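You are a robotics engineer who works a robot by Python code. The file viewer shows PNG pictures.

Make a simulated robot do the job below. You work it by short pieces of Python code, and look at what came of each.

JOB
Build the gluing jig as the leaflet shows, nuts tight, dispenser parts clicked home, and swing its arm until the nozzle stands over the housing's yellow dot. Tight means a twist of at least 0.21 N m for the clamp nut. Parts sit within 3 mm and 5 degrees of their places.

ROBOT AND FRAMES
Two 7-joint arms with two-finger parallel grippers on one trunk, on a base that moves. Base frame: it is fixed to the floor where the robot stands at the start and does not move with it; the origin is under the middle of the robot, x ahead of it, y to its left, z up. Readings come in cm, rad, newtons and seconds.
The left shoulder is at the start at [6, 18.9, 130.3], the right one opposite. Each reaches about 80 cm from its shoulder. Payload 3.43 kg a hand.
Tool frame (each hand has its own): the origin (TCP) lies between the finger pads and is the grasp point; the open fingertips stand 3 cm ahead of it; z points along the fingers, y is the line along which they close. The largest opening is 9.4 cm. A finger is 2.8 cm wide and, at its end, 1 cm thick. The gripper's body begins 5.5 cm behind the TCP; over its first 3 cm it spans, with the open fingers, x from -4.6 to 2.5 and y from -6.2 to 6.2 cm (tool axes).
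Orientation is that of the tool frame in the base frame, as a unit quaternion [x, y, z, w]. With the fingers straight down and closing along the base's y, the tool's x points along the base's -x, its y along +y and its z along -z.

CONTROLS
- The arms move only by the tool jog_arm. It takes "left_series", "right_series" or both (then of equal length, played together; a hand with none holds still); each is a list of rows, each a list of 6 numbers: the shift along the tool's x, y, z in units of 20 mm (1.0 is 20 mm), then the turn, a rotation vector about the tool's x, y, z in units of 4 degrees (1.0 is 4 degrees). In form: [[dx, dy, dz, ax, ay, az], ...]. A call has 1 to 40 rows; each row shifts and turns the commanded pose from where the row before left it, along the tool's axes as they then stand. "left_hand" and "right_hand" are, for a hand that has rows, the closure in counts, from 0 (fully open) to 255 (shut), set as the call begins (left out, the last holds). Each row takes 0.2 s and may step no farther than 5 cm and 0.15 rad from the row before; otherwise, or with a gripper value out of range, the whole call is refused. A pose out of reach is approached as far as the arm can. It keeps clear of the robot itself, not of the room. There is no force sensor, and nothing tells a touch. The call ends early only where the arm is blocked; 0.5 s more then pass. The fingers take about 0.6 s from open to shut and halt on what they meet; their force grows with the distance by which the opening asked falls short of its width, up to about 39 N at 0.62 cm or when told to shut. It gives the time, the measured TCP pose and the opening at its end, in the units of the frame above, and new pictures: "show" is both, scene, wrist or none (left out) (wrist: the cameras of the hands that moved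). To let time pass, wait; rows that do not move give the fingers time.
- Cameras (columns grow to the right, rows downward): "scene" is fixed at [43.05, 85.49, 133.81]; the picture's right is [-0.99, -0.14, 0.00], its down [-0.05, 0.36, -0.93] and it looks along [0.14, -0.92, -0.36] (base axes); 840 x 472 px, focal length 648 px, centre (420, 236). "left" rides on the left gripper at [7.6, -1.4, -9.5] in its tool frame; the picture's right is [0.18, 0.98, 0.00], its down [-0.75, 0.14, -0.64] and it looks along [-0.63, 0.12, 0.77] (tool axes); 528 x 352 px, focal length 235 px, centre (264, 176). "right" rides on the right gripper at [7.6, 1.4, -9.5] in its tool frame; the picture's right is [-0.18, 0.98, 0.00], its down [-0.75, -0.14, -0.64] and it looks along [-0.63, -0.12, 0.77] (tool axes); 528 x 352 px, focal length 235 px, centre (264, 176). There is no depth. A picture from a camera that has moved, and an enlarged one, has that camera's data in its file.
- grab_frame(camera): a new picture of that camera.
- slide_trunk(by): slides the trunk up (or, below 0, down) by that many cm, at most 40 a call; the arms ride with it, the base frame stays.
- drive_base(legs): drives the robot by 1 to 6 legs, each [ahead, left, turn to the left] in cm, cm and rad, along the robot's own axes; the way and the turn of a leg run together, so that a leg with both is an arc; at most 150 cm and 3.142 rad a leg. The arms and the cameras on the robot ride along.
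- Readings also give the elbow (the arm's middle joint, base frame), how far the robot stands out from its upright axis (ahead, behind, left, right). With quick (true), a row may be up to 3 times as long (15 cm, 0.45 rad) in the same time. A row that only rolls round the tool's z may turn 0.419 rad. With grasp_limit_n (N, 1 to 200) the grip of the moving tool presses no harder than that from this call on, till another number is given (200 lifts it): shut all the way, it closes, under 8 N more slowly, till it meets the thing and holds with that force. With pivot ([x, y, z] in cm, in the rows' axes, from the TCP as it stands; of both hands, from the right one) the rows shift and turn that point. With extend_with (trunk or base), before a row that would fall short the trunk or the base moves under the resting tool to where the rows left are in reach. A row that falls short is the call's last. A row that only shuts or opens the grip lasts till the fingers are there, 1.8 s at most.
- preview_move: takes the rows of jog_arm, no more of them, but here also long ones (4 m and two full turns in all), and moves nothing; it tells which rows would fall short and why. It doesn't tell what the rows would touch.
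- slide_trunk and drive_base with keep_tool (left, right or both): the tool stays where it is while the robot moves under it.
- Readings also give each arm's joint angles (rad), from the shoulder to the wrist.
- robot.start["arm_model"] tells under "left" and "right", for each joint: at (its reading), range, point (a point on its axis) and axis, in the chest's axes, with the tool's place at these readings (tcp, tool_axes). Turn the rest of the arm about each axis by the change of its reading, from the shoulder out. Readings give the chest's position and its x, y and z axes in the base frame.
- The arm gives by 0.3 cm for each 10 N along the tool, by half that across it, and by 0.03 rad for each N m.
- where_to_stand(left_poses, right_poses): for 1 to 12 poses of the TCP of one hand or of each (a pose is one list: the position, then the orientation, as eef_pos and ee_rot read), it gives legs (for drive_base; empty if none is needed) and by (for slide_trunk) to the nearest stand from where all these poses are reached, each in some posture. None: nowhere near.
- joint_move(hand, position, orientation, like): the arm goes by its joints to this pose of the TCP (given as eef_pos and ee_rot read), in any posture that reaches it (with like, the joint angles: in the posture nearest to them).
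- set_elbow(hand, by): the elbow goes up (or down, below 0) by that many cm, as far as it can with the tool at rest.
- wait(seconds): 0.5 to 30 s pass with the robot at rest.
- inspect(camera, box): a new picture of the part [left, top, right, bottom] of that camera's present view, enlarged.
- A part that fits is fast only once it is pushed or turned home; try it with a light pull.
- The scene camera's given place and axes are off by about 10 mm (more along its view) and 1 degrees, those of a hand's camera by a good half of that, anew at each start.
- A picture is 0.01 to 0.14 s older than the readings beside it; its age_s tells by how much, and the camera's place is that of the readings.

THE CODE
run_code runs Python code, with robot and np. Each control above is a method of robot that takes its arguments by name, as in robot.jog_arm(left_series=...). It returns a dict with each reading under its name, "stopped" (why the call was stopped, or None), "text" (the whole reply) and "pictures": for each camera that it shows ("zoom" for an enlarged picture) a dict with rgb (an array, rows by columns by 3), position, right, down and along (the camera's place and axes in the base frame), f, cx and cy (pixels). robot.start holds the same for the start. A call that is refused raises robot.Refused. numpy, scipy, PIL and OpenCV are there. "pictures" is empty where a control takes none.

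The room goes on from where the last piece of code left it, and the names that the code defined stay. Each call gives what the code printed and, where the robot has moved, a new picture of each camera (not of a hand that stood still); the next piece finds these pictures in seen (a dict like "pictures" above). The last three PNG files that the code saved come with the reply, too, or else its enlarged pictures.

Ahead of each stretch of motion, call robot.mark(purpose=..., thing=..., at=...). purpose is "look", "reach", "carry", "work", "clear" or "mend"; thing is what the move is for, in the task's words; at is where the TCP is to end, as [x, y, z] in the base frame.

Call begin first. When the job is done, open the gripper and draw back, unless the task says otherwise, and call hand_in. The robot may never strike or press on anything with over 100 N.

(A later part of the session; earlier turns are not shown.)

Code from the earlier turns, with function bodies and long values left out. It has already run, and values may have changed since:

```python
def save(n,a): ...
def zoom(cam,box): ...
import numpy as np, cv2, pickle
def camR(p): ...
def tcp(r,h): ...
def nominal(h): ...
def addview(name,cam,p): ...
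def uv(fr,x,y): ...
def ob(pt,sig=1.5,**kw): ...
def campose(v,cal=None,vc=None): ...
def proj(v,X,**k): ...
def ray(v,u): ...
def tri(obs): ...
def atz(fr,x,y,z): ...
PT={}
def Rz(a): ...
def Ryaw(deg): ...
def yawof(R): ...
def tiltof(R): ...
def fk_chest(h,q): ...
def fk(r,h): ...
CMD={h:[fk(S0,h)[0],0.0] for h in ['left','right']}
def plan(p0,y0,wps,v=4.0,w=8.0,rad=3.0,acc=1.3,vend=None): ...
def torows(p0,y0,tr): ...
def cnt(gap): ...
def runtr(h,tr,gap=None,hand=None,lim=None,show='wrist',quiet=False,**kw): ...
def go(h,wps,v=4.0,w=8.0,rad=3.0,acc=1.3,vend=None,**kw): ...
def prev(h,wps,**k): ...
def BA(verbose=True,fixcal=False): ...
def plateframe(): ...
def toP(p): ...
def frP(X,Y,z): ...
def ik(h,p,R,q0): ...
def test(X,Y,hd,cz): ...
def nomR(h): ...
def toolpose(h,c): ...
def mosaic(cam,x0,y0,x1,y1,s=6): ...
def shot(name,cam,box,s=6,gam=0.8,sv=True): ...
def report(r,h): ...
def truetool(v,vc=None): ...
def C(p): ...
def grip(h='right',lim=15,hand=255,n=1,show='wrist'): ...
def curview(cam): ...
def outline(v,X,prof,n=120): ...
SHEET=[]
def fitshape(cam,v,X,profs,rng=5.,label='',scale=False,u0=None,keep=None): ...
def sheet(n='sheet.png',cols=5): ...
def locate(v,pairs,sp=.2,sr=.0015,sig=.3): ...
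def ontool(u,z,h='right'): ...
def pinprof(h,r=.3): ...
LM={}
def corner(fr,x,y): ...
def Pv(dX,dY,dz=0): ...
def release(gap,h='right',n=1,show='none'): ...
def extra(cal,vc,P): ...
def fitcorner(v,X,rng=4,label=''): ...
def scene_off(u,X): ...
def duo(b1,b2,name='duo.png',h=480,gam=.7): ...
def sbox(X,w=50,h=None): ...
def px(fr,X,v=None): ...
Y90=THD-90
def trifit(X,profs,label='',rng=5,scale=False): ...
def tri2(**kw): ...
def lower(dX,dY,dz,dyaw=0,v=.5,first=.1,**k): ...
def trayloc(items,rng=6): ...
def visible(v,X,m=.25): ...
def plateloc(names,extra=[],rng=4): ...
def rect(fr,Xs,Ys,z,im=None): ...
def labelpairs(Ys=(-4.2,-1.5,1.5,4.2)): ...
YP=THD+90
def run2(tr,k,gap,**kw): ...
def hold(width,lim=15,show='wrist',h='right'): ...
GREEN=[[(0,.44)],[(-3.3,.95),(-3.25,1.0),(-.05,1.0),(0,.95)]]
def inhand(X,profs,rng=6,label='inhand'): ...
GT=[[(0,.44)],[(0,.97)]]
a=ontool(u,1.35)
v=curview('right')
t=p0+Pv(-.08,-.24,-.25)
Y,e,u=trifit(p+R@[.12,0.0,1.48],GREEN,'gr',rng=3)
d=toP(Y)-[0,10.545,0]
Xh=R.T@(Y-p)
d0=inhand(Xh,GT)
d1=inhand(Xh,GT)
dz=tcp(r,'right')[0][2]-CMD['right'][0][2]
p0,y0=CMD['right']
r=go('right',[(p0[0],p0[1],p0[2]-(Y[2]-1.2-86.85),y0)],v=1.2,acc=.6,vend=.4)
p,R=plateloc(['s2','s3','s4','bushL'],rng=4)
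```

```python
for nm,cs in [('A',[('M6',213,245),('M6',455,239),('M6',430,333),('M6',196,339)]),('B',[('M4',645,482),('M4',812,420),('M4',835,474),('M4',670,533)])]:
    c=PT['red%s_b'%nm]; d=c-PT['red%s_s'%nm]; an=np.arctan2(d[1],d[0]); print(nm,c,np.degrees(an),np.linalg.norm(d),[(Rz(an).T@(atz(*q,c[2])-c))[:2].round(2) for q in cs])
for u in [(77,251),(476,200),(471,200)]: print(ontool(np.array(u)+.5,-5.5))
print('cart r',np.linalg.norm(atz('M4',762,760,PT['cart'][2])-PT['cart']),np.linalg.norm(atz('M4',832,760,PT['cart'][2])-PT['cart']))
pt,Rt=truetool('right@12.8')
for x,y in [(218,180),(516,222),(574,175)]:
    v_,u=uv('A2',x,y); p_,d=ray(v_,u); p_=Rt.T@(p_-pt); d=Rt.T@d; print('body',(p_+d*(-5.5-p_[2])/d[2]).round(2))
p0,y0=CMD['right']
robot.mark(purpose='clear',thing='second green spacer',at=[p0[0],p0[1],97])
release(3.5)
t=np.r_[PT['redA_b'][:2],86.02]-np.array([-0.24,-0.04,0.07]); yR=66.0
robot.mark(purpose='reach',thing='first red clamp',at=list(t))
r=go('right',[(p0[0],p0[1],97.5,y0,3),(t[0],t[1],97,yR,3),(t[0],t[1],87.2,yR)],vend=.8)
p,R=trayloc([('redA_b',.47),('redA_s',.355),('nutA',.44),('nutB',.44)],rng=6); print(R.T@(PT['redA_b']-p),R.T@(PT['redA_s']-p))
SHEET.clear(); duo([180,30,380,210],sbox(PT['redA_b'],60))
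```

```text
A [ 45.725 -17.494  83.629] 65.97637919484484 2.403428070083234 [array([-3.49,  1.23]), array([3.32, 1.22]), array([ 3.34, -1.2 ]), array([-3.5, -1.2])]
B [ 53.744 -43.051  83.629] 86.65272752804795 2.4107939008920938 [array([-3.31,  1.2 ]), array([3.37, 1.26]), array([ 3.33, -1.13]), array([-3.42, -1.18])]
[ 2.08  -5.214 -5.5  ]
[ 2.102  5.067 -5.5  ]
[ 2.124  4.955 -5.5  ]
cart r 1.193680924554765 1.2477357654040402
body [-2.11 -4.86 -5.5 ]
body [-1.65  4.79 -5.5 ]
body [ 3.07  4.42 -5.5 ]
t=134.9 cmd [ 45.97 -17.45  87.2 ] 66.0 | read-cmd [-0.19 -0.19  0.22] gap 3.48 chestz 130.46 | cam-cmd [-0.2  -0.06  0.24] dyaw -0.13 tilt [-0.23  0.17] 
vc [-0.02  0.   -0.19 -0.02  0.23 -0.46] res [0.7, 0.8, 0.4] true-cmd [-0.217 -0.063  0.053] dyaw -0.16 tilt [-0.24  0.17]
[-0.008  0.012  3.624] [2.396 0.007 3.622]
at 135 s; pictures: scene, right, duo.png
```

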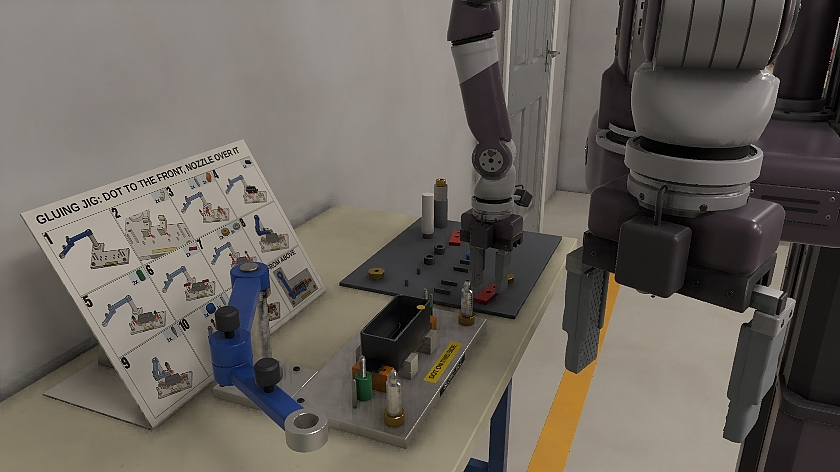

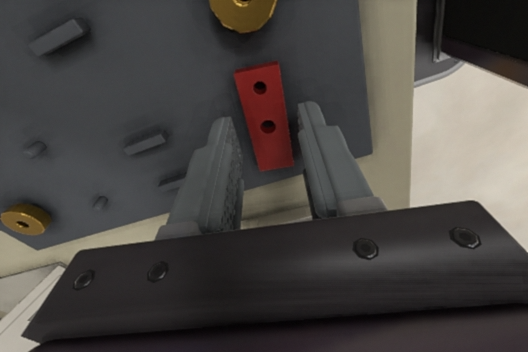

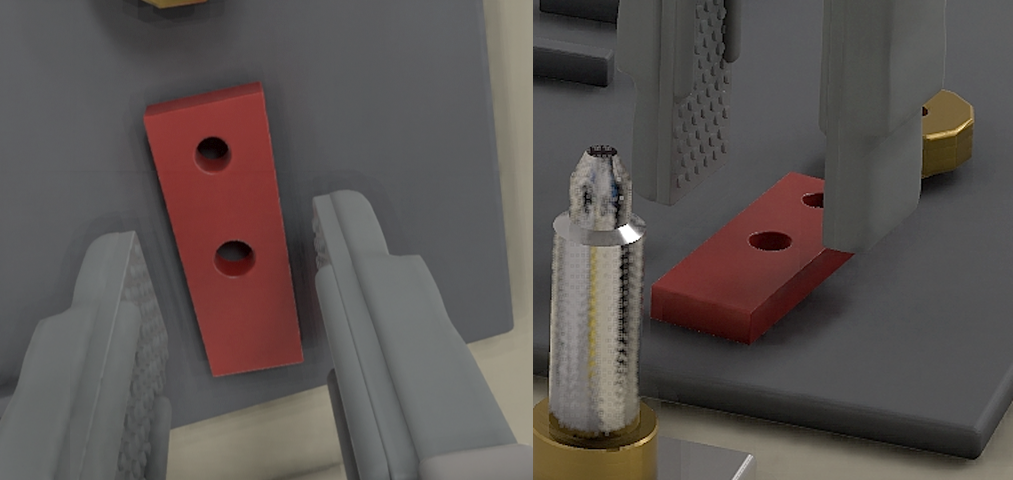

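```python
p0,y0=CMD['right']
go('right',[(p0[0],p0[1],p0[2]-1.24,y0+.1)],v=.8,acc=.5,show='none',quiet=True)
r=hold(2.42,show='none')
RB=[[(0,.47)]]; RS=[[(0,.36)]]
p0,y0=CMD['right']
t=frP(0,-10.545,93.25)-np.array([-0.12,0.0,0.14])
robot.mark(purpose='carry',thing='first red clamp',at=list(frP(0,-10.55,90.1)))
r=go('right',[(p0[0],p0[1],95.5,y0,3),(t[0],t[1],96.5,YP,2),(*t,YP)],vend=.6)
p,R=plateloc(['l1','l2','l3','l4','gpR','s1','bushR'],extra=labelpairs((-5.5,-4,-2.5)),rng=4)
hs=[fitshape('right','rightT',[x,0,2.38],pr_,label='hole',rng=4,scale=True) for x,pr_ in [(0,RB),(2.4,RS)]]
for z in (2.3,2.4):
    a,b=[ontool(u,z) for u in hs]; print(z,a,b,np.linalg.norm(a-b),toP(p+R@a),toP(p+R@b))
sheet(cols=7)
duo([200,50,340,200],sbox(frP(0,-10.5,90),50))
```

```text
t=137.4 cmd [ 45.97 -17.45  85.96] 66.1 | read-cmd [-0.08 -0.04  0.38] gap 2.37 chestz 130.46 
t=140.2 cmd [55.2  -4.69 93.11] 75.6 | read-cmd [-0.03 -0.08  0.31] gap 2.37 chestz 130.21 | cam-cmd [-0.14 -0.1   0.21] dyaw -0.34 tilt [-0.07  0.2 ] 
['l1', 'l2', 'gpR', 's1', 'bushR'] vc [ 0.    0.06 -0.03 -0.48  0.16  0.65] res [1.3, 0.1, 0.3, 7.4, 0.5, 0.8] true-cmd [-0.147 -0.045  0.173] dyaw -0.3 tilt [-0.08  0.17]
2.3 [0.165 0.036 2.3  ] [2.547 0.042 2.3  ] 2.3815974226358563 [ -0.057 -10.754  90.982] [ -0.075 -13.136  90.976]
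2.4 [0.107 0.027 2.4  ] [2.509 0.033 2.4  ] 2.4022603285751156 [ -0.048 -10.696  90.882] [ -0.067 -13.098  90.876]
at 140 s; pictures: scene, right, sheet.png, duo.png
```

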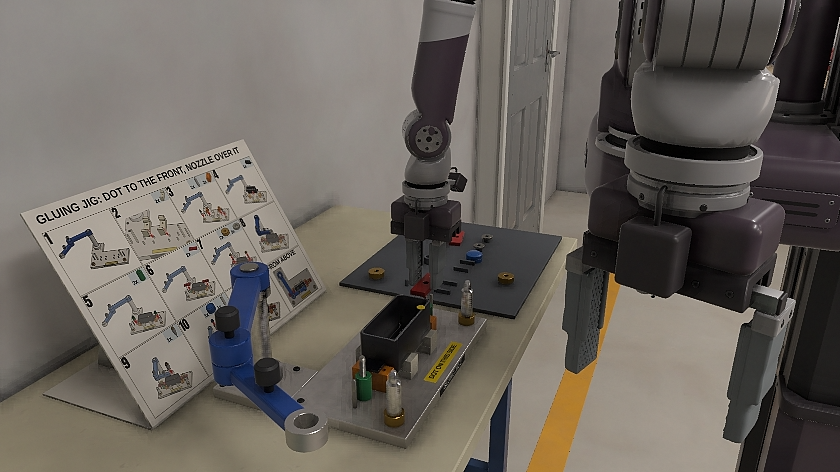

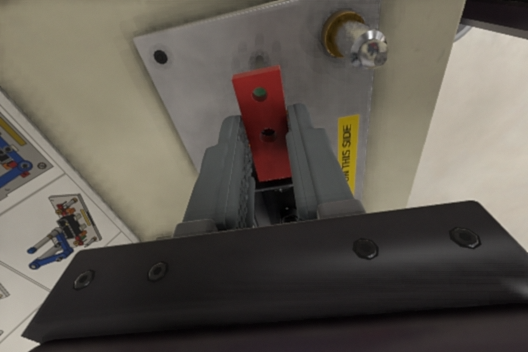

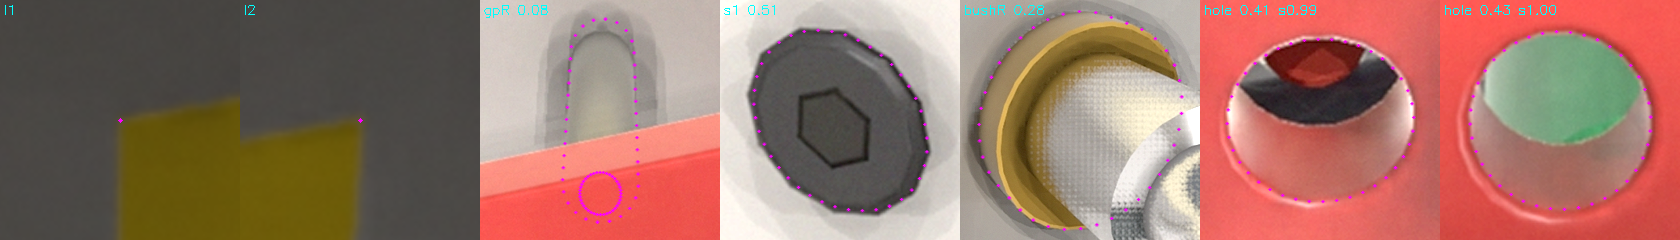

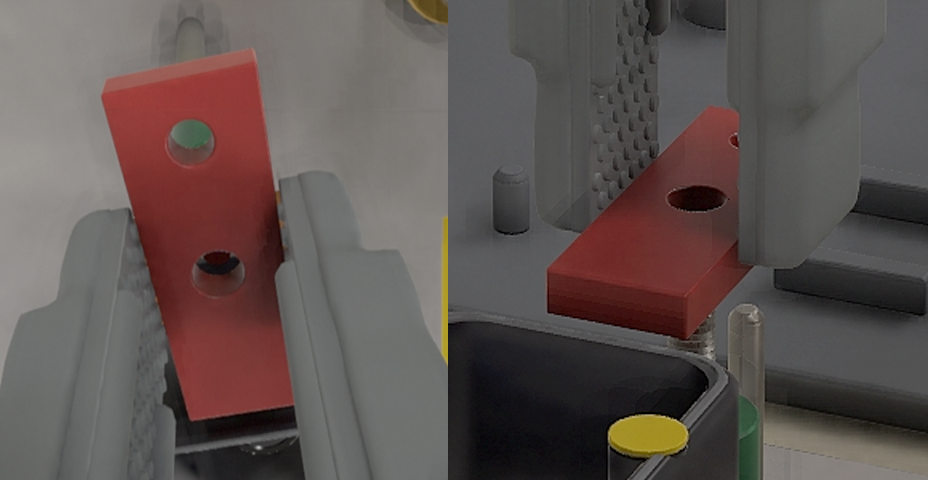

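```python
p,R=plateloc(['l1','l2','s1','bushR'],extra=labelpairs((-5.5,-4,-2.5)),rng=4)
Y,e,u=trifit(p+R@[.1,0.03,2.4],RB,'hole',rng=3); d=toP(Y)-[0,-10.545,0]; Xh=R.T@(Y-p); print(d,e,Xh)
assert np.hypot(d[0],d[1])<.3
Xs=Xh+[2.4,0,0]; d0=inhand(Xs,RS)
r=lower(-d[0]*.9,-d[1]*.9,1.3,dyaw=.35,v=.5,first=.1)
d1=inhand(Xs,RS); print(d0,d1)
dz=tcp(r,'right')[0][2]-CMD['right'][0][2]
assert np.linalg.norm(d1-d0)<.8 and dz<.55
SHEET.clear()
p,R=plateloc(['l1','l2','s1','bushR'],extra=labelpairs((-5.5,-4,-2.5)),rng=4)
hs=[fitshape('right','rightT',X,pr_,label='hole',rng=4) for X,pr_ in [(Xh,RB),(Xs,RS)]]
a,b=[ontool(u,Xh[2]) for u in hs]; print(toP(p+R@a),toP(p+R@b)); SHEET.clear()
duo([200,50,340,200],sbox(frP(0,-10.5,89),50))
```

```text
['l1', 'l2', 's1', 'bushR'] vc [-0.01  0.04 -0.05  0.13  0.04  0.47] res [1.1, 0.5, 0.5, 0.2, 0.8] true-cmd [-0.151 -0.056  0.166] dyaw -0.31 tilt [-0.07  0.21]
[-0.025 -0.089 90.762] [0.9, 0.3] [0.035 0.003 2.514]
t=141.6 cmd [55.24 -4.62 91.81] 75.9 | read-cmd [-0.17 -0.06  0.26] gap 2.37 chestz 130.21 | cam-cmd [-0.18 -0.11  0.18] dyaw -0.06 tilt [-0.15  0.06] 
[ 0.251 -0.67 ] [ 0.251 -0.67 ]
['l1', 'l2', 's1', 'bushR'] vc [-0.    0.1  -0.02  0.37  0.22 -0.66] res [0.5, 0.9, 1.2, 0.8, 0.4] true-cmd [-0.185 -0.008  0.159] dyaw -0.1 tilt [-0.16  0.08]
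[ -0.08  -10.513  89.455] [ -0.059 -12.953  89.453]
at 142 s; pictures: scene, right, duo.png
```

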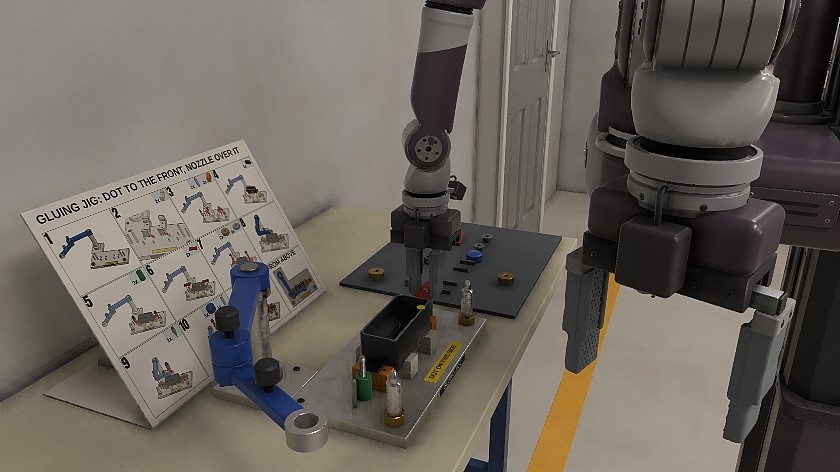

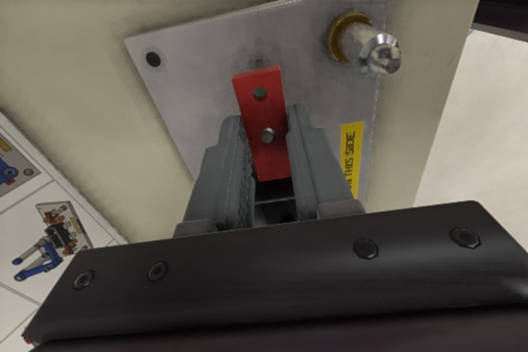

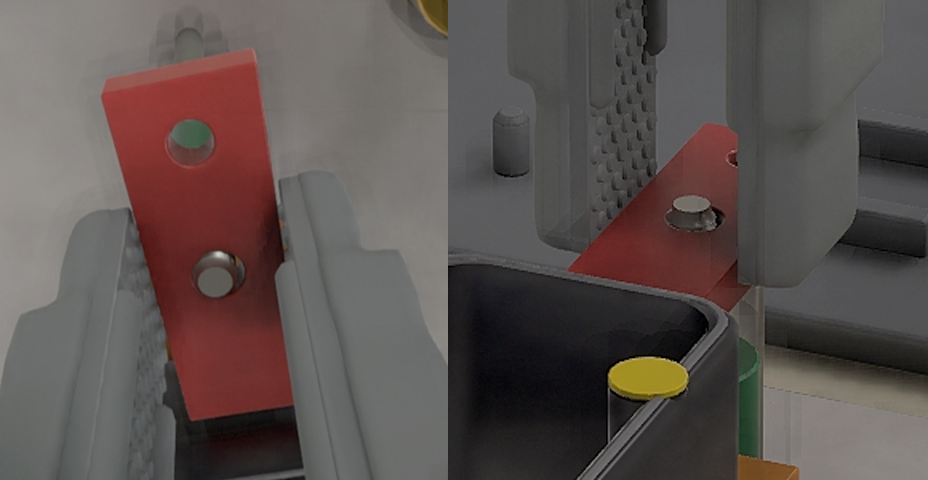

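```python
r=lower(.06,-.01,1.82,v=.5,first=.2)
d1=inhand(Xs,RS); print(d0,d1)
p,R=plateloc(['l1','l2','s1','bushR'],extra=labelpairs((-5.5,-4,-2.5)),rng=4); print(toP(p+R@Xh)); SHEET.clear()
duo([215,60,325,190],None)
```

```text
t=143.0 cmd [55.3  -4.64 89.99] 75.9 | read-cmd [-0.16 -0.16  0.37] gap 2.37 chestz 130.21 | cam-cmd [-0.2  -0.15  0.41] dyaw -0.05 tilt [-0.1   0.19] 
[ 0.251 -0.67 ] [ 0.251 -0.587]
['l1', 'l2', 's1', 'bushR'] vc [ 0.06  0.15 -0.13  0.1   0.1  -2.51] res [0.8, 1.3, 1.5, 0.8, 1.1] true-cmd [-0.13  -0.005  0.276] dyaw -0.2 tilt [-0.11  0.19]
[  0.064 -10.509  87.751]
at 143 s; pictures: scene, right, duo.png
```

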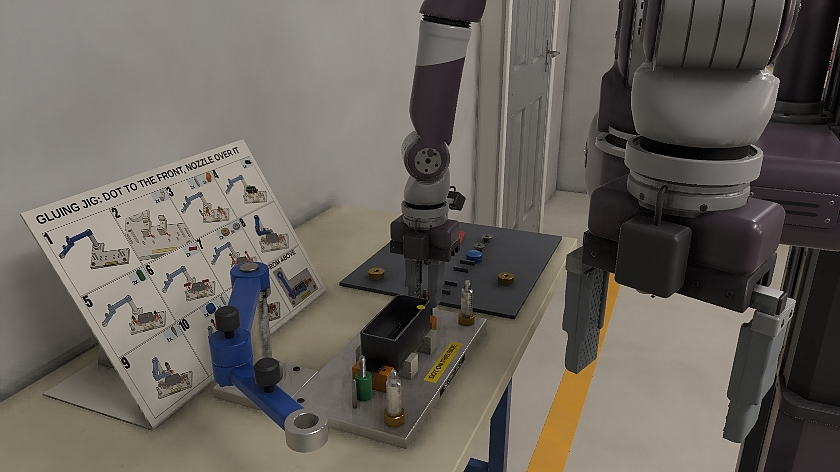

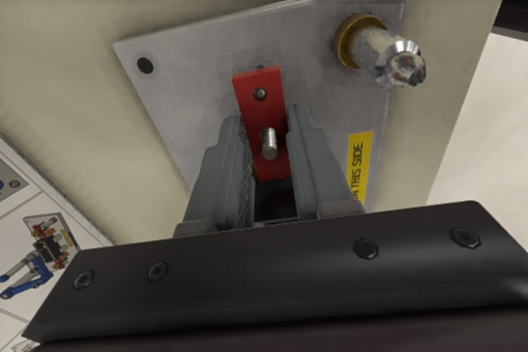

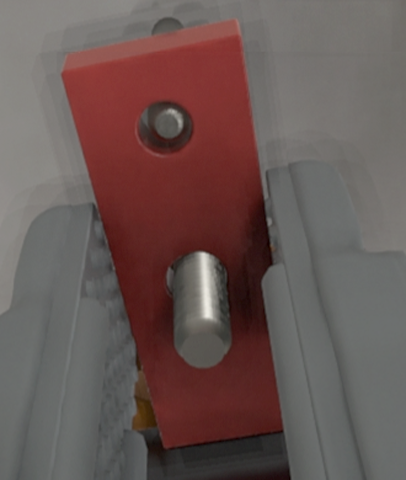

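```python
p0,y0=CMD['right']; yR=86.7
robot.mark(purpose='clear',thing='first red clamp',at=[p0[0],p0[1],96])
release(4.9)
t=np.r_[PT['redB_b'][:2],86.02]+Ryaw(yR)@[0,.8,0]-np.array([-0.26,-0.08,0.07])
robot.mark(purpose='reach',thing='second red clamp',at=list(t))
r=go('right',[(p0[0],p0[1],96,y0,3),(t[0],t[1],94.5,yR,3),(t[0],t[1],87.45,yR)],vend=.8)
p,R=trayloc([('redB_b',.47),('redB_s',.355),('orB1',0)][:2],rng=6); print(R.T@(PT['redB_b']-p),R.T@(PT['redB_s']-p),'cart',R.T@(PT['cart']-p))
SHEET.clear(); duo([150,30,400,230],sbox(PT['redB_b']+[2,0,6],80))
```

```text
t=147.8 cmd [ 53.21 -42.93  87.45] 86.7 | read-cmd [-0.21 -0.07  0.39] gap 4.87 chestz 130.3 | cam-cmd [-0.27 -0.07  0.34] dyaw -0.35 tilt [-0.09  0.  ] 
vc [-0.11 -0.   -0.14 -0.04  0.09 -0.16] res [1.6, 1.5] true-cmd [-0.382 -0.073  0.196] dyaw -0.36 tilt [-0.09  0.  ]
[-0.007 -0.929  4.015] [ 2.404 -0.942  4.015] cart [ 0.307 -7.235 -4.891]
at 148 s; pictures: scene, right, duo.png
```

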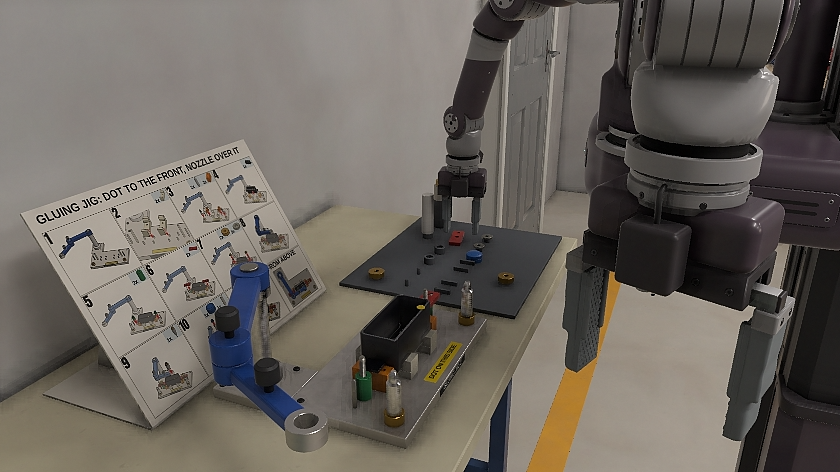

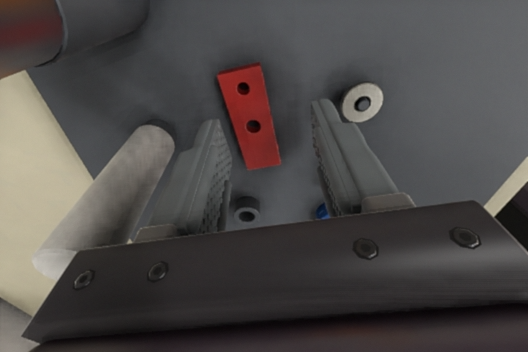

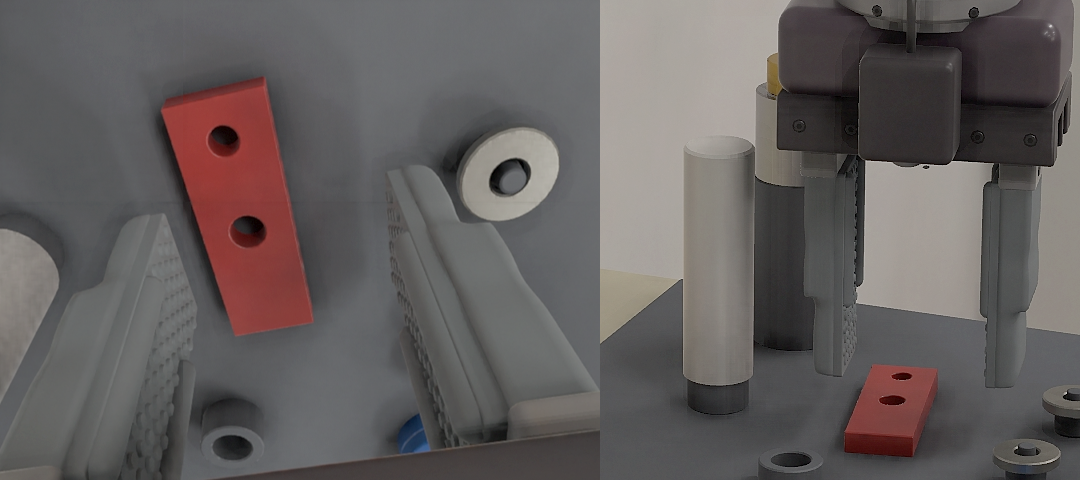

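```python
p0,y0=CMD['right']; t=p0+R@[0,-.18,1.6]
go('right',[(t[0],t[1],p0[2]-.3,y0+.3,.1),(*t,y0+.3)],v=.8,acc=.5,show='none',quiet=True)
r=hold(2.42,show='none')
hs=[fitshape('right','rightT',[x,0,2.42],pr_,label='hole',rng=5) for x,pr_ in [(0,RB),(2.4,RS)]]
a,b=[ontool(u,2.42) for u in hs]; print(a,b); assert abs(a[1]-b[1])<.1 and abs(a[0])<.4
p0,y0=CMD['right']
t=frP(0,10.545,93.3)-Ryaw(Y90)@[a[0],0,0]-np.array([-0.25,-0.1,0.1])
robot.mark(purpose='carry',thing='second red clamp',at=list(frP(0,10.55,90.1)))
WP=[(p0[0],p0[1],97.5,y0,3),(t[0],t[1],97,Y90,2),(*t,Y90)]
r=go('right',WP,vend=.6)
v=curview('right'); print([n for n in LM if visible(v,LM[n][0])])
SHEET.clear()
p,R=plateloc(['l1','l2','l3','l4','s2','s3','s4','bushL'],rng=4)
Y,e,u=trifit(p+R@[a[0],0.0,2.42],RB,'hole',rng=3); d=toP(Y)-[0,10.545,0]; Xh=R.T@(Y-p); print(d,e,Xh)
Y2,e,u=trifit(p+R@[a[0]+2.4,0.0,2.42],RS,'hole',rng=3); print(toP(Y2)-[0,12.94,0],e)
sheet(cols=5)
duo([200,50,340,200],sbox(frP(0,10.5,89.5),60))
```

```text
t=150.9 cmd [ 53.38 -42.94  85.85] 87.0 | read-cmd [-0.27 -0.15  0.41] gap 2.37 chestz 130.29 
[0.01  0.019 2.42 ] [2.432 0.024 2.42 ]
t=158.4 cmd [60.57 15.83 93.2 ] -104.4 | read-cmd [-0.12 -0.08  0.17] gap 2.37 chestz 130.25 | cam-cmd [-0.2  -0.09  0.2 ] dyaw 0.05 tilt [ 0.05 -0.1 ] 
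['cLf', 'oLf', 'cRf', 'studL', 'gpL', 'bushL', 's2', 's3']
['s2', 's3', 'bushL'] vc [ 0.   -0.03 -0.08  0.36  0.3   0.11] res [1.9, 2.7, 1.0] true-cmd [-0.2   -0.115  0.114] dyaw 0.05 tilt [ 0.03 -0.08]
[ 0.082  0.015 90.928] [0.8, 0.4] [0.03  0.029 2.386]
[ 0.079  0.04  90.92 ] [0.3, 0.1]
at 158 s; pictures: scene, right, sheet.png, duo.png
```

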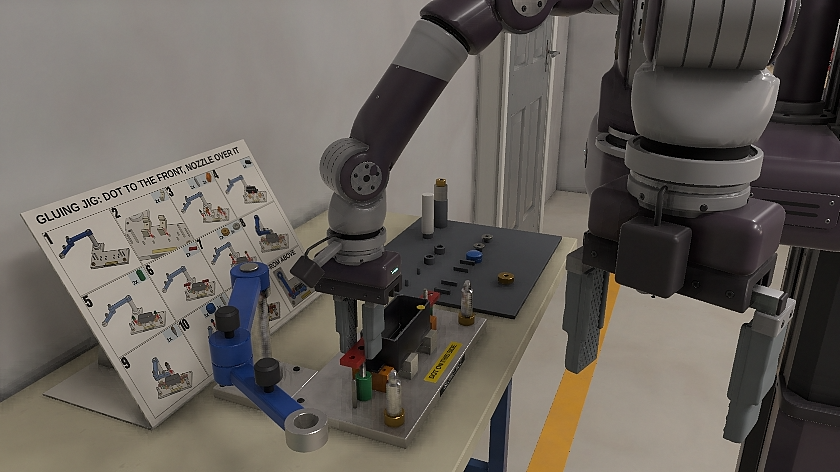

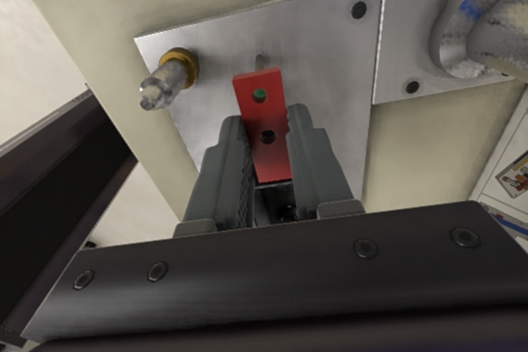

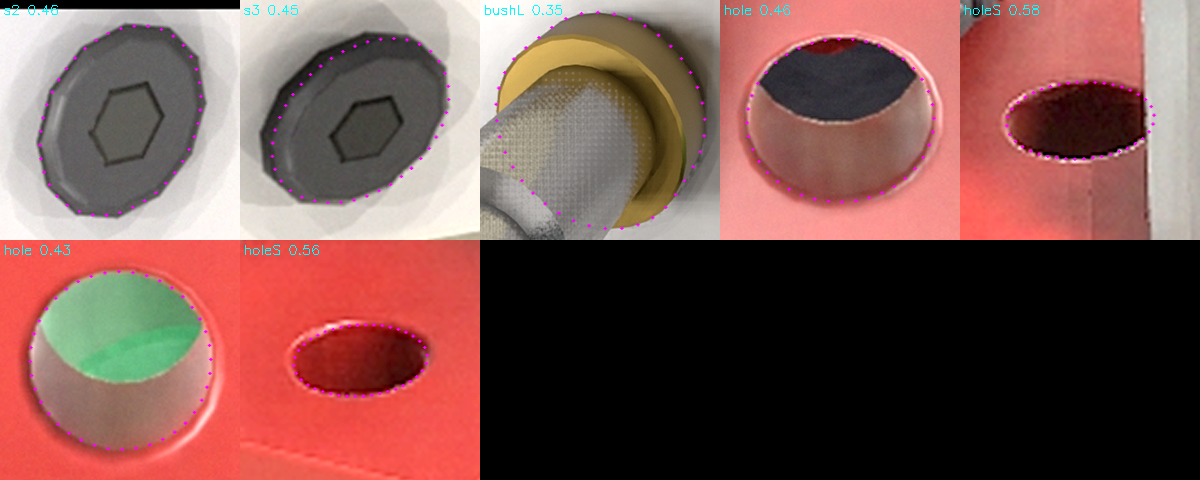

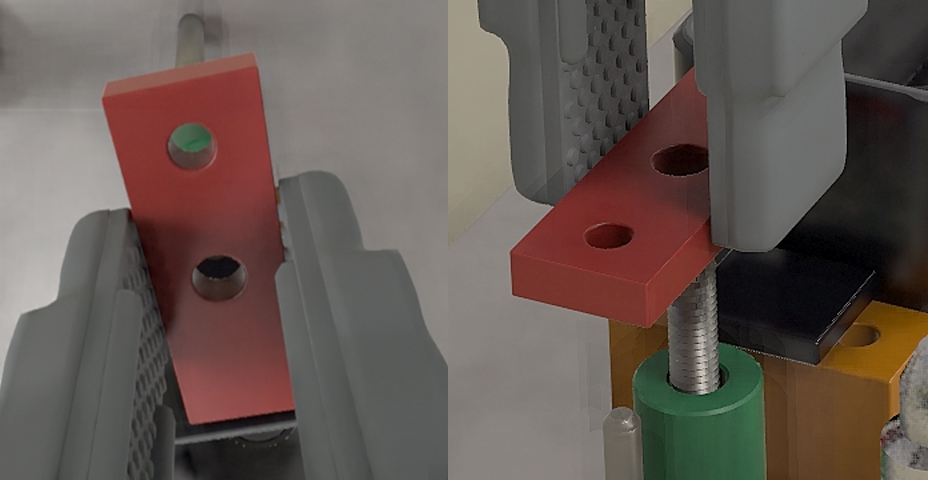

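```python
Xs=Xh+[2.4,0,0]; d0=inhand(Xs,RS)
r=lower(-.075,-.02,1.45,v=.5,first=.1)
d1=inhand(Xs,RS); print(d0,d1)
assert np.linalg.norm(d1-d0)<.8
p,R=plateloc(['s2','s3','s4','bushL','studL'],rng=4)
d=toP(p+R@Xh)-[0,10.545,0]; print(d,toP(p+R@Xs)); assert np.hypot(d[0],d[1])<.12
r=lower(-d[0]*.7,-d[1]*.7,d[2]-87.75+.12,v=.5,first=.2)
print(inhand(Xs,RS)); p,R=plateloc(['s2','s3','s4','bushL','studL'],rng=4); print(toP(p+R@Xh)); SHEET.clear()
duo([215,60,325,190],sbox(frP(0,10.5,87.5),60))
```

```text
t=159.7 cmd [60.5  15.82 91.75] -104.4 | read-cmd [-0.14 -0.18  0.18] gap 2.37 chestz 130.24 | cam-cmd [-0.17 -0.12  0.15] dyaw -0.07 tilt [0. 0.] 
[-0.126 -0.377] [-0.126 -0.377]
['s2', 's3', 'bushL', 'studL'] vc [ 0.   -0.04 -0.03  0.31 -0.09  0.88] res [2.2, 1.5, 2.1, 1.2] true-cmd [-0.165 -0.154  0.116] dyaw -0.02 tilt [0.01 0.02]
[ 0.05  -0.03  89.479] [ 0.051 12.915 89.48 ]
t=161.4 cmd [60.47 15.85 89.9 ] -104.4 | read-cmd [-0.18  0.05  0.34] gap 2.37 chestz 130.24 | cam-cmd [-0.2  -0.2   0.41] dyaw 0.01 tilt [-0.14 -0.25] 
[-0.042  1.299]
['s2', 's3', 'bushL', 'studL'] vc [ 0.04  0.13 -0.1   0.23 -0.57  0.1 ] res [2.2, 1.2, 1.4, 2.1] true-cmd [-0.155 -0.073  0.305] dyaw 0.02 tilt [-0.11 -0.23]
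[ 0.002 10.605 87.82 ]
at 161 s; pictures: scene, right, duo.png
```

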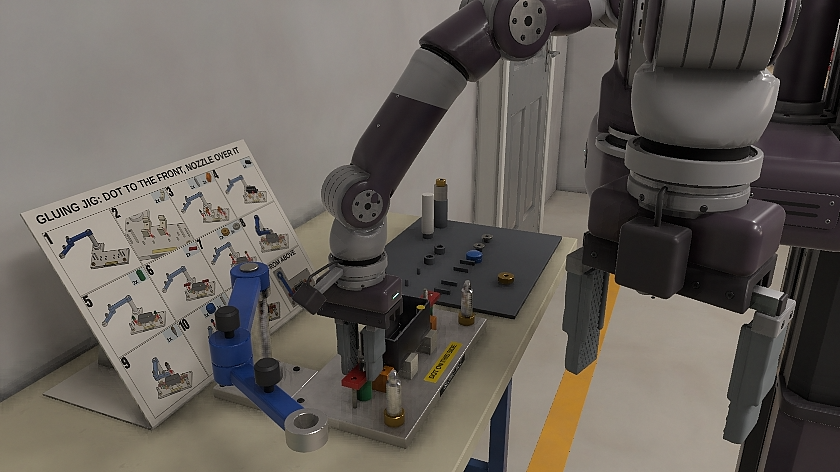

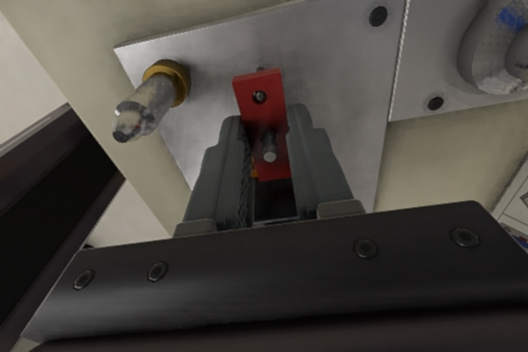

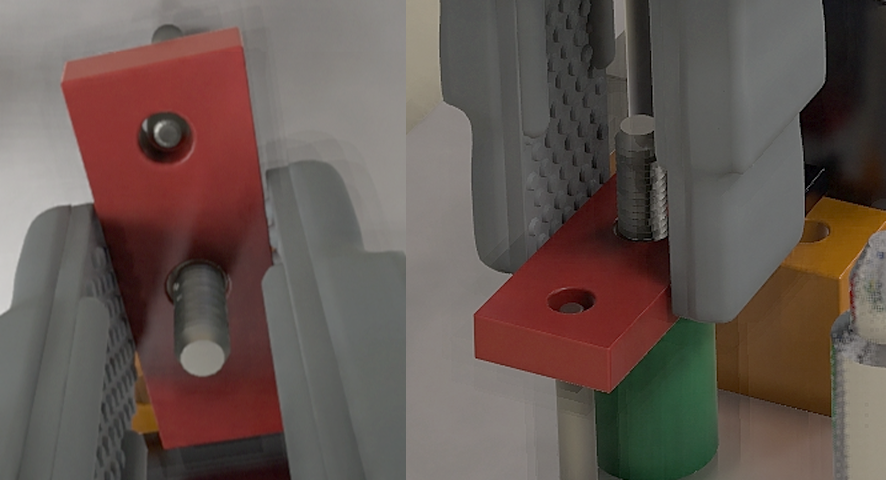

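```python
p0,y0=CMD['right']
robot.mark(purpose='clear',thing='second red clamp',at=[p0[0],p0[1],96])
r=release(3.3,show='wrist')
p,R=plateloc(['s2','s3','s4','bushL','studL'],rng=4)
Y2,e,u=trifit(frP(0,12.94,87.76),RS,'hole',rng=3); print(toP(Y2),e); SHEET.clear()
duo([215,60,325,190],sbox(frP(0,10.5,87.5),60))
# washers
for n in 'AB':
    print(PT['wpeg'+n])
print(tri2(MT=(894,485),MR=(574,592),MLt=(192,345),M4=(812,309)),tri2(MT=(943,431),MR=(427,586),M4=(653,338)))
```

```text
['s2', 's3', 'bushL', 'studL'] vc [-0.14  0.18 -0.11  1.17  1.12  0.8 ] res [2.1, 3.1, 1.3, 0.7] true-cmd [-0.155 -0.116  0.093] dyaw -0.02 tilt [-0.07 -0.25]
[ 0.004 12.99  87.698] [1.3, 0.5]
[ 48.657 -37.725  84.266]
[ 47.309 -43.075  84.232]
[ 48.675 -37.757  83.984] [ 47.306 -43.102  83.961]
at 162 s; pictures: scene, right, duo.png
```

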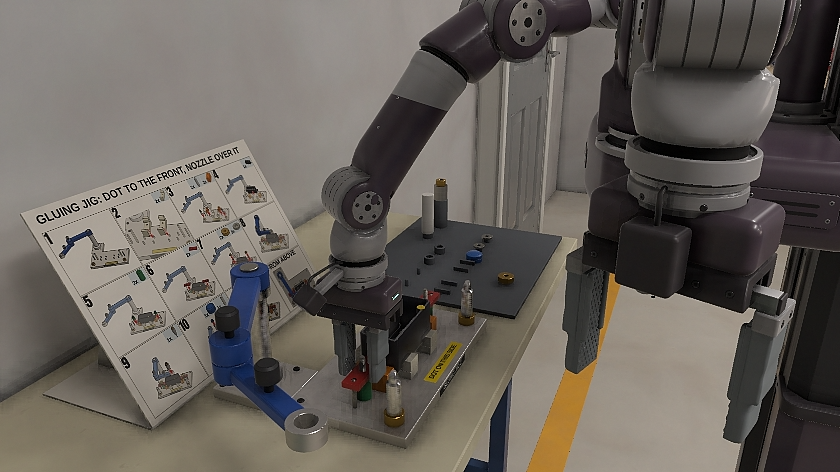

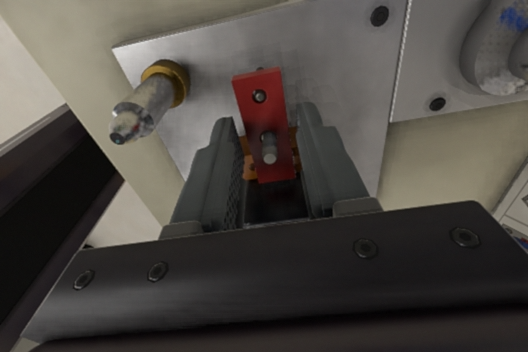

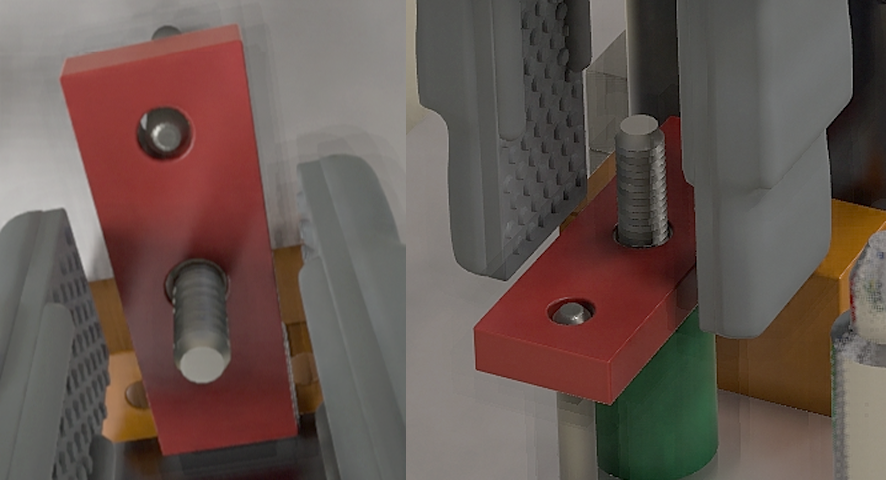

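```python
PT['wA']=np.array([48.675,-37.757,83.98]); PT['wB']=np.array([47.306,-43.102,83.97])
WSH=[[(0,.46)],[(0,1.08)]]
p0,y0=CMD['right']
t=np.r_[PT['wA'][:2],86.45]-np.array([-0.33,-0.2,0.1])
robot.mark(purpose='reach',thing='first washer',at=list(t))
r=go('right',[(p0[0],p0[1],96.5,y0,3),(t[0],t[1],95.5,Y90,3),(*t,Y90)],vend=.6)
v=curview('right')
p,R=locate(v,[(PT[n],fitshape('right',v,PT[n],WSH,label=n,rng=6,scale=True)) for n in ['wA','wB']])
print(R.T@(PT['wA']-p)); sheet()
duo([200,50,340,200],sbox(PT['wA'],40))
```

```text
t=167.2 cmd [ 49.   -37.56  86.35] -104.4 | read-cmd [-0.26 -0.09  0.43] gap 3.29 chestz 130.58 | cam-cmd [-0.25 -0.01  0.3 ] dyaw 0.03 tilt [-0.07 -0.14] 
vc [-0.15 -0.23 -0.22  0.14  0.01  0.11] res [0.8, 1.0] true-cmd [-0.404 -0.236  0.083] dyaw 0.04 tilt [-0.08 -0.13]
[0.059 0.065 2.453]
at 167 s; pictures: scene, right, sheet.png, duo.png
```

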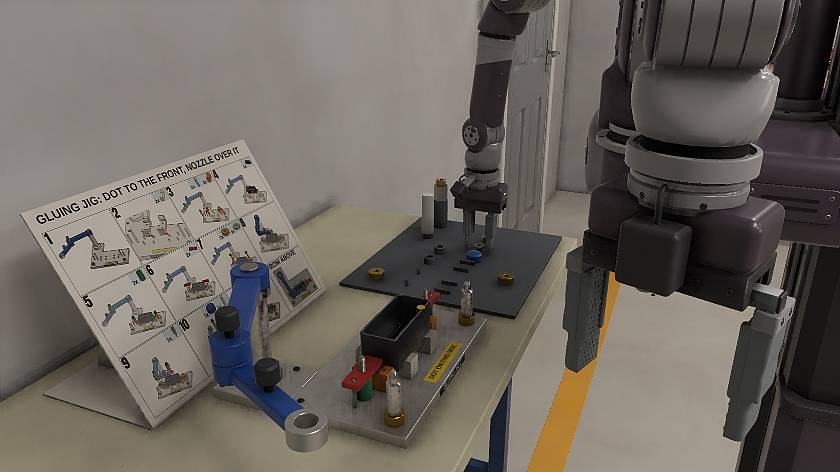

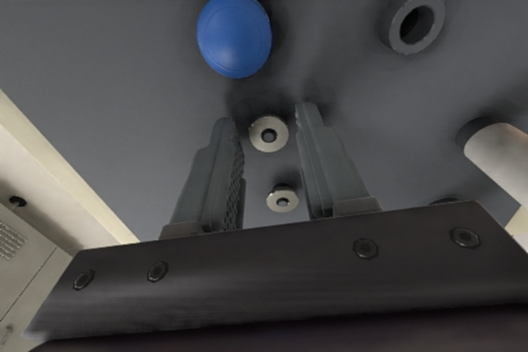

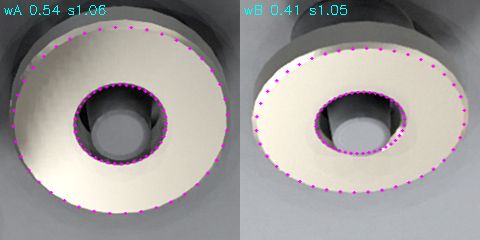

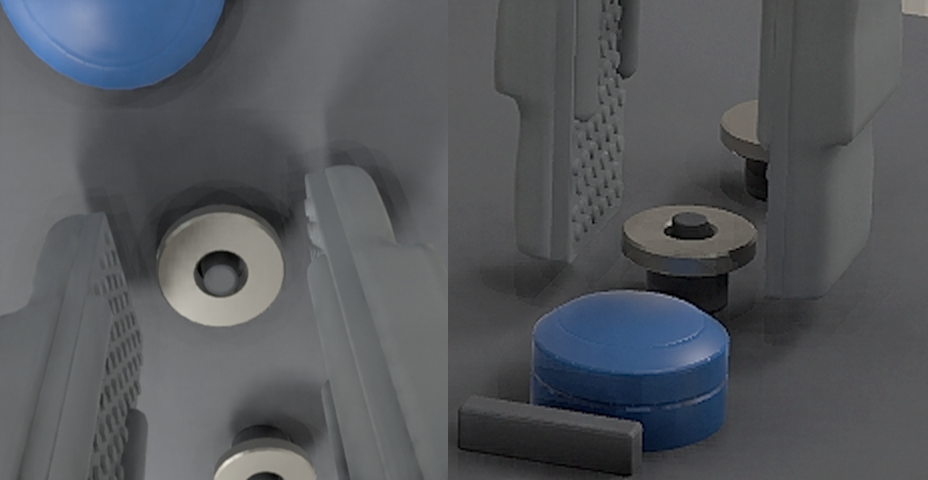

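```python
WSH=[[(0,.48)],[(0,1.14)]]
r=hold(2.3,lim=12,show='none')
p0,y0=CMD['right']
t=frP(0,10.545-.06,92.8)-np.array([-0.19,-0.11,0.11])
robot.mark(purpose='carry',thing='first washer',at=list(frP(0,10.55,90.8)))
r=go('right',[(p0[0],p0[1],96,y0,3),(t[0],t[1],96,Y90,2),(*t,Y90)],acc=1.1,vend=.6)
p,R=plateloc(['s2','s3','s4','bushL'],rng=4)
Y,e,u=trifit(p+R@[.06,0.0,2.45],WSH,'w',rng=3); d=toP(Y)-[0,10.545,0]; Xh=R.T@(Y-p); print(d,e,Xh)
sheet(cols=5)
duo([225,90,315,180],sbox(frP(0,10.5,89.8),40))
```

```text
t=168.4 cmd [ 49.   -37.56  86.35] -104.4 | read-cmd [-0.23 -0.04  0.47] gap 2.24 chestz 130.58 
t=173.3 cmd [60.5  15.79 92.69] -104.4 | read-cmd [-0.16 -0.04  0.43] gap 2.23 chestz 130.54 | cam-cmd [-0.27 -0.17  0.33] dyaw -0.11 tilt [-0.17 -0.24] 
['s2', 's3', 'bushL'] vc [ 0.04  0.09 -0.14  0.61  0.4   1.03] res [1.8, 1.8, 2.5] true-cmd [-0.231 -0.076  0.188] dyaw -0.05 tilt [-0.19 -0.21]
[-0.054 -0.053 90.434] [3.0, 1.4] [-0.004  0.001  2.444]
at 173 s; pictures: scene, right, sheet.png, duo.png
```

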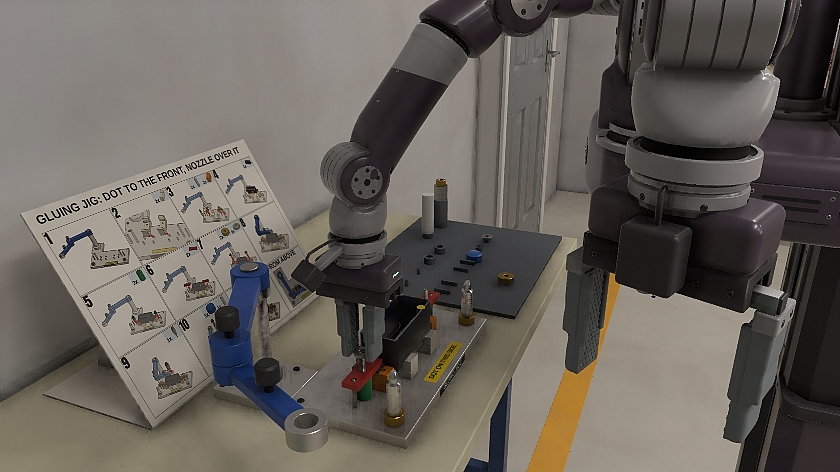

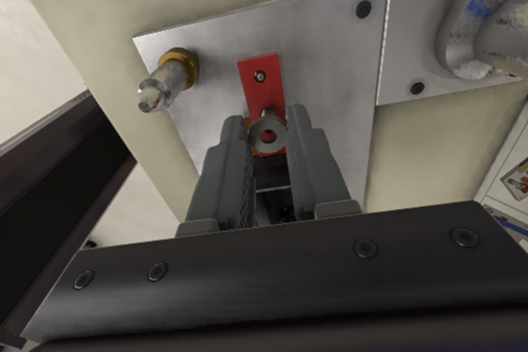

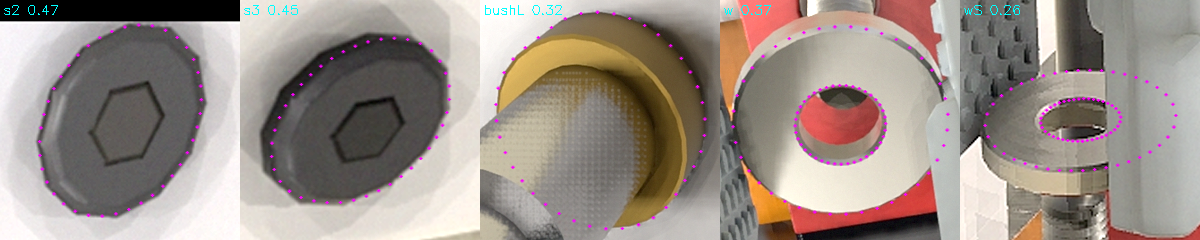

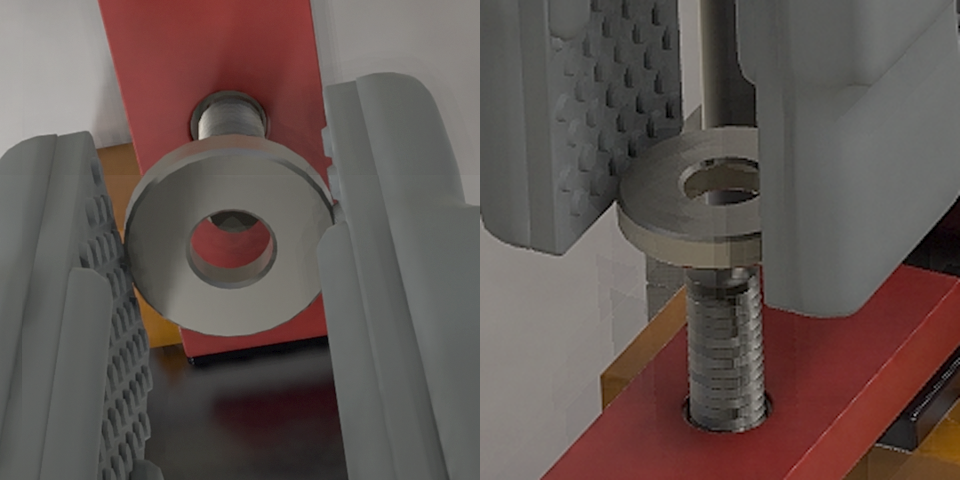

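```python
d0=inhand(Xh,WSH)
r=lower(.03,.04,2.05,v=.5,first=.15)
d1=inhand(Xh,WSH); print(d0,d1); SHEET.clear(); assert np.linalg.norm(d1-d0)<1.0
p0,y0=CMD['right']
robot.mark(purpose='clear',thing='first washer',at=[p0[0],p0[1],96])
r=release(3.3,show='wrist')
duo([225,90,315,180],sbox(frP(0,10.5,88.5),40),name='d1.png',h=360)
t=np.r_[PT['wB'][:2],86.45]-np.array([-0.40,-0.25,0.09])
robot.mark(purpose='reach',thing='second washer',at=list(t))
r=go('right',[(p0[0],p0[1],96.5,y0,3),(t[0],t[1],95.5,Y90,3),(*t,Y90)],vend=.6)
u=fitshape('right','rightT',[0,0,2.45],WSH,rng=6); a=ontool(u,2.45); print(a); SHEET.clear()
duo([200,50,340,200],sbox(PT['wB'],40),h=360)
```

```text
t=174.8 cmd [60.54 15.82 90.64] -104.4 | read-cmd [-0.26 -0.08  0.25] gap 2.23 chestz 130.54 | cam-cmd [-0.24 -0.15  0.22] dyaw 0.03 tilt [-0.21 -0.18] 
[ 0.251 -0.377] [ 0.209 -0.67 ]
t=181.1 cmd [ 47.71 -42.85  86.36] -104.4 | read-cmd [-0.51 -0.12  0.31] gap 3.35 chestz 130.58 | cam-cmd [-0.35 -0.11  0.13] dyaw 0.10 tilt [-0.23 -0.19] 
[0.084 0.081 2.45 ]
at 181 s; pictures: scene, right, d1.png, duo.png
```

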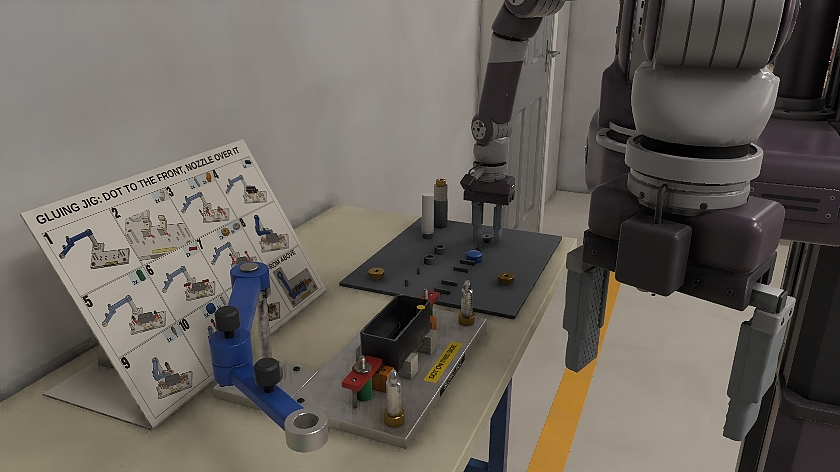

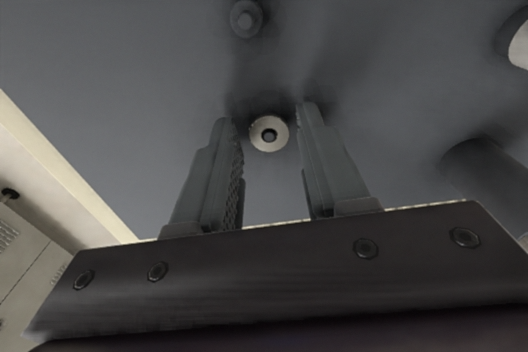

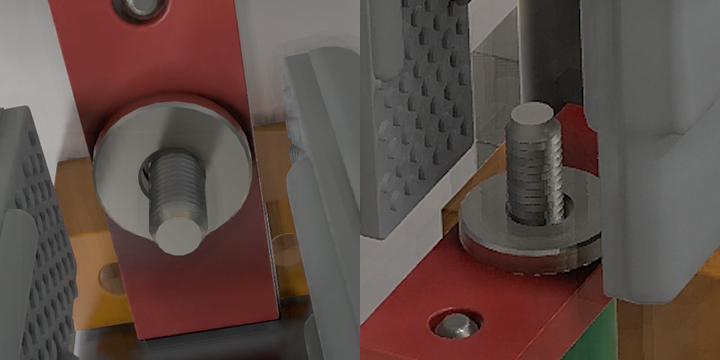

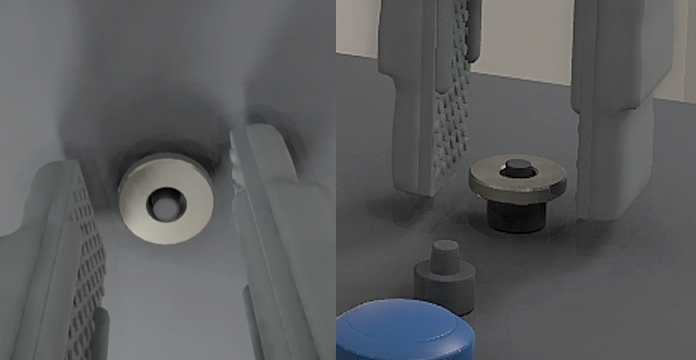

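```python
r=hold(2.3,lim=12,show='none')
p0,y0=CMD['right']
t=frP(0,-10.545-.05,92.8)-np.array([-0.31,-0.2,0.14])
robot.mark(purpose='carry',thing='second washer',at=list(frP(0,-10.55,90.8)))
r=go('right',[(p0[0],p0[1],95.5,y0,3),(t[0],t[1],95.5,Y90,2),(*t,Y90)],acc=1.1,vend=.6)
v=curview('right'); print([n for n in LM if visible(v,LM[n][0])])
p,R=plateloc(['l1','l2','s1','bushR'],extra=labelpairs((-5.5,)),rng=4)
Y,e,u=trifit(p+R@[.04,0.0,2.45],WSH,'w',rng=3); d=toP(Y)-[0,-10.545,0]; Xh=R.T@(Y-p); print(d,e,Xh)
sheet(cols=6)
duo([225,90,315,180],sbox(frP(0,-10.5,89.8),40))
```

```text
t=182.3 cmd [ 47.71 -42.85  86.36] -104.4 | read-cmd [-0.46 -0.07  0.42] gap 2.24 chestz 130.58 
t=186.8 cmd [55.38 -4.54 92.66] -104.4 | read-cmd [-0.2  -0.13  0.25] gap 2.24 chestz 130.72 | cam-cmd [-0.28 -0.11  0.38] dyaw -0.00 tilt [-0.07 -0.18] 
['oRf', 'oRb', 'studR', 'gpR', 's1']
['l1', 'l2', 's1'] vc [-0.06 -0.06 -0.14 -0.02  0.03  0.09] res [1.6, 0.6, 0.8, 0.1] true-cmd [-0.347 -0.163  0.237] dyaw 0.0 tilt [-0.07 -0.18]
[-0.053  0.015 90.398] [2.5, 0.9] [ 0.046 -0.007  2.499]
at 187 s; pictures: scene, right, sheet.png, duo.png
```

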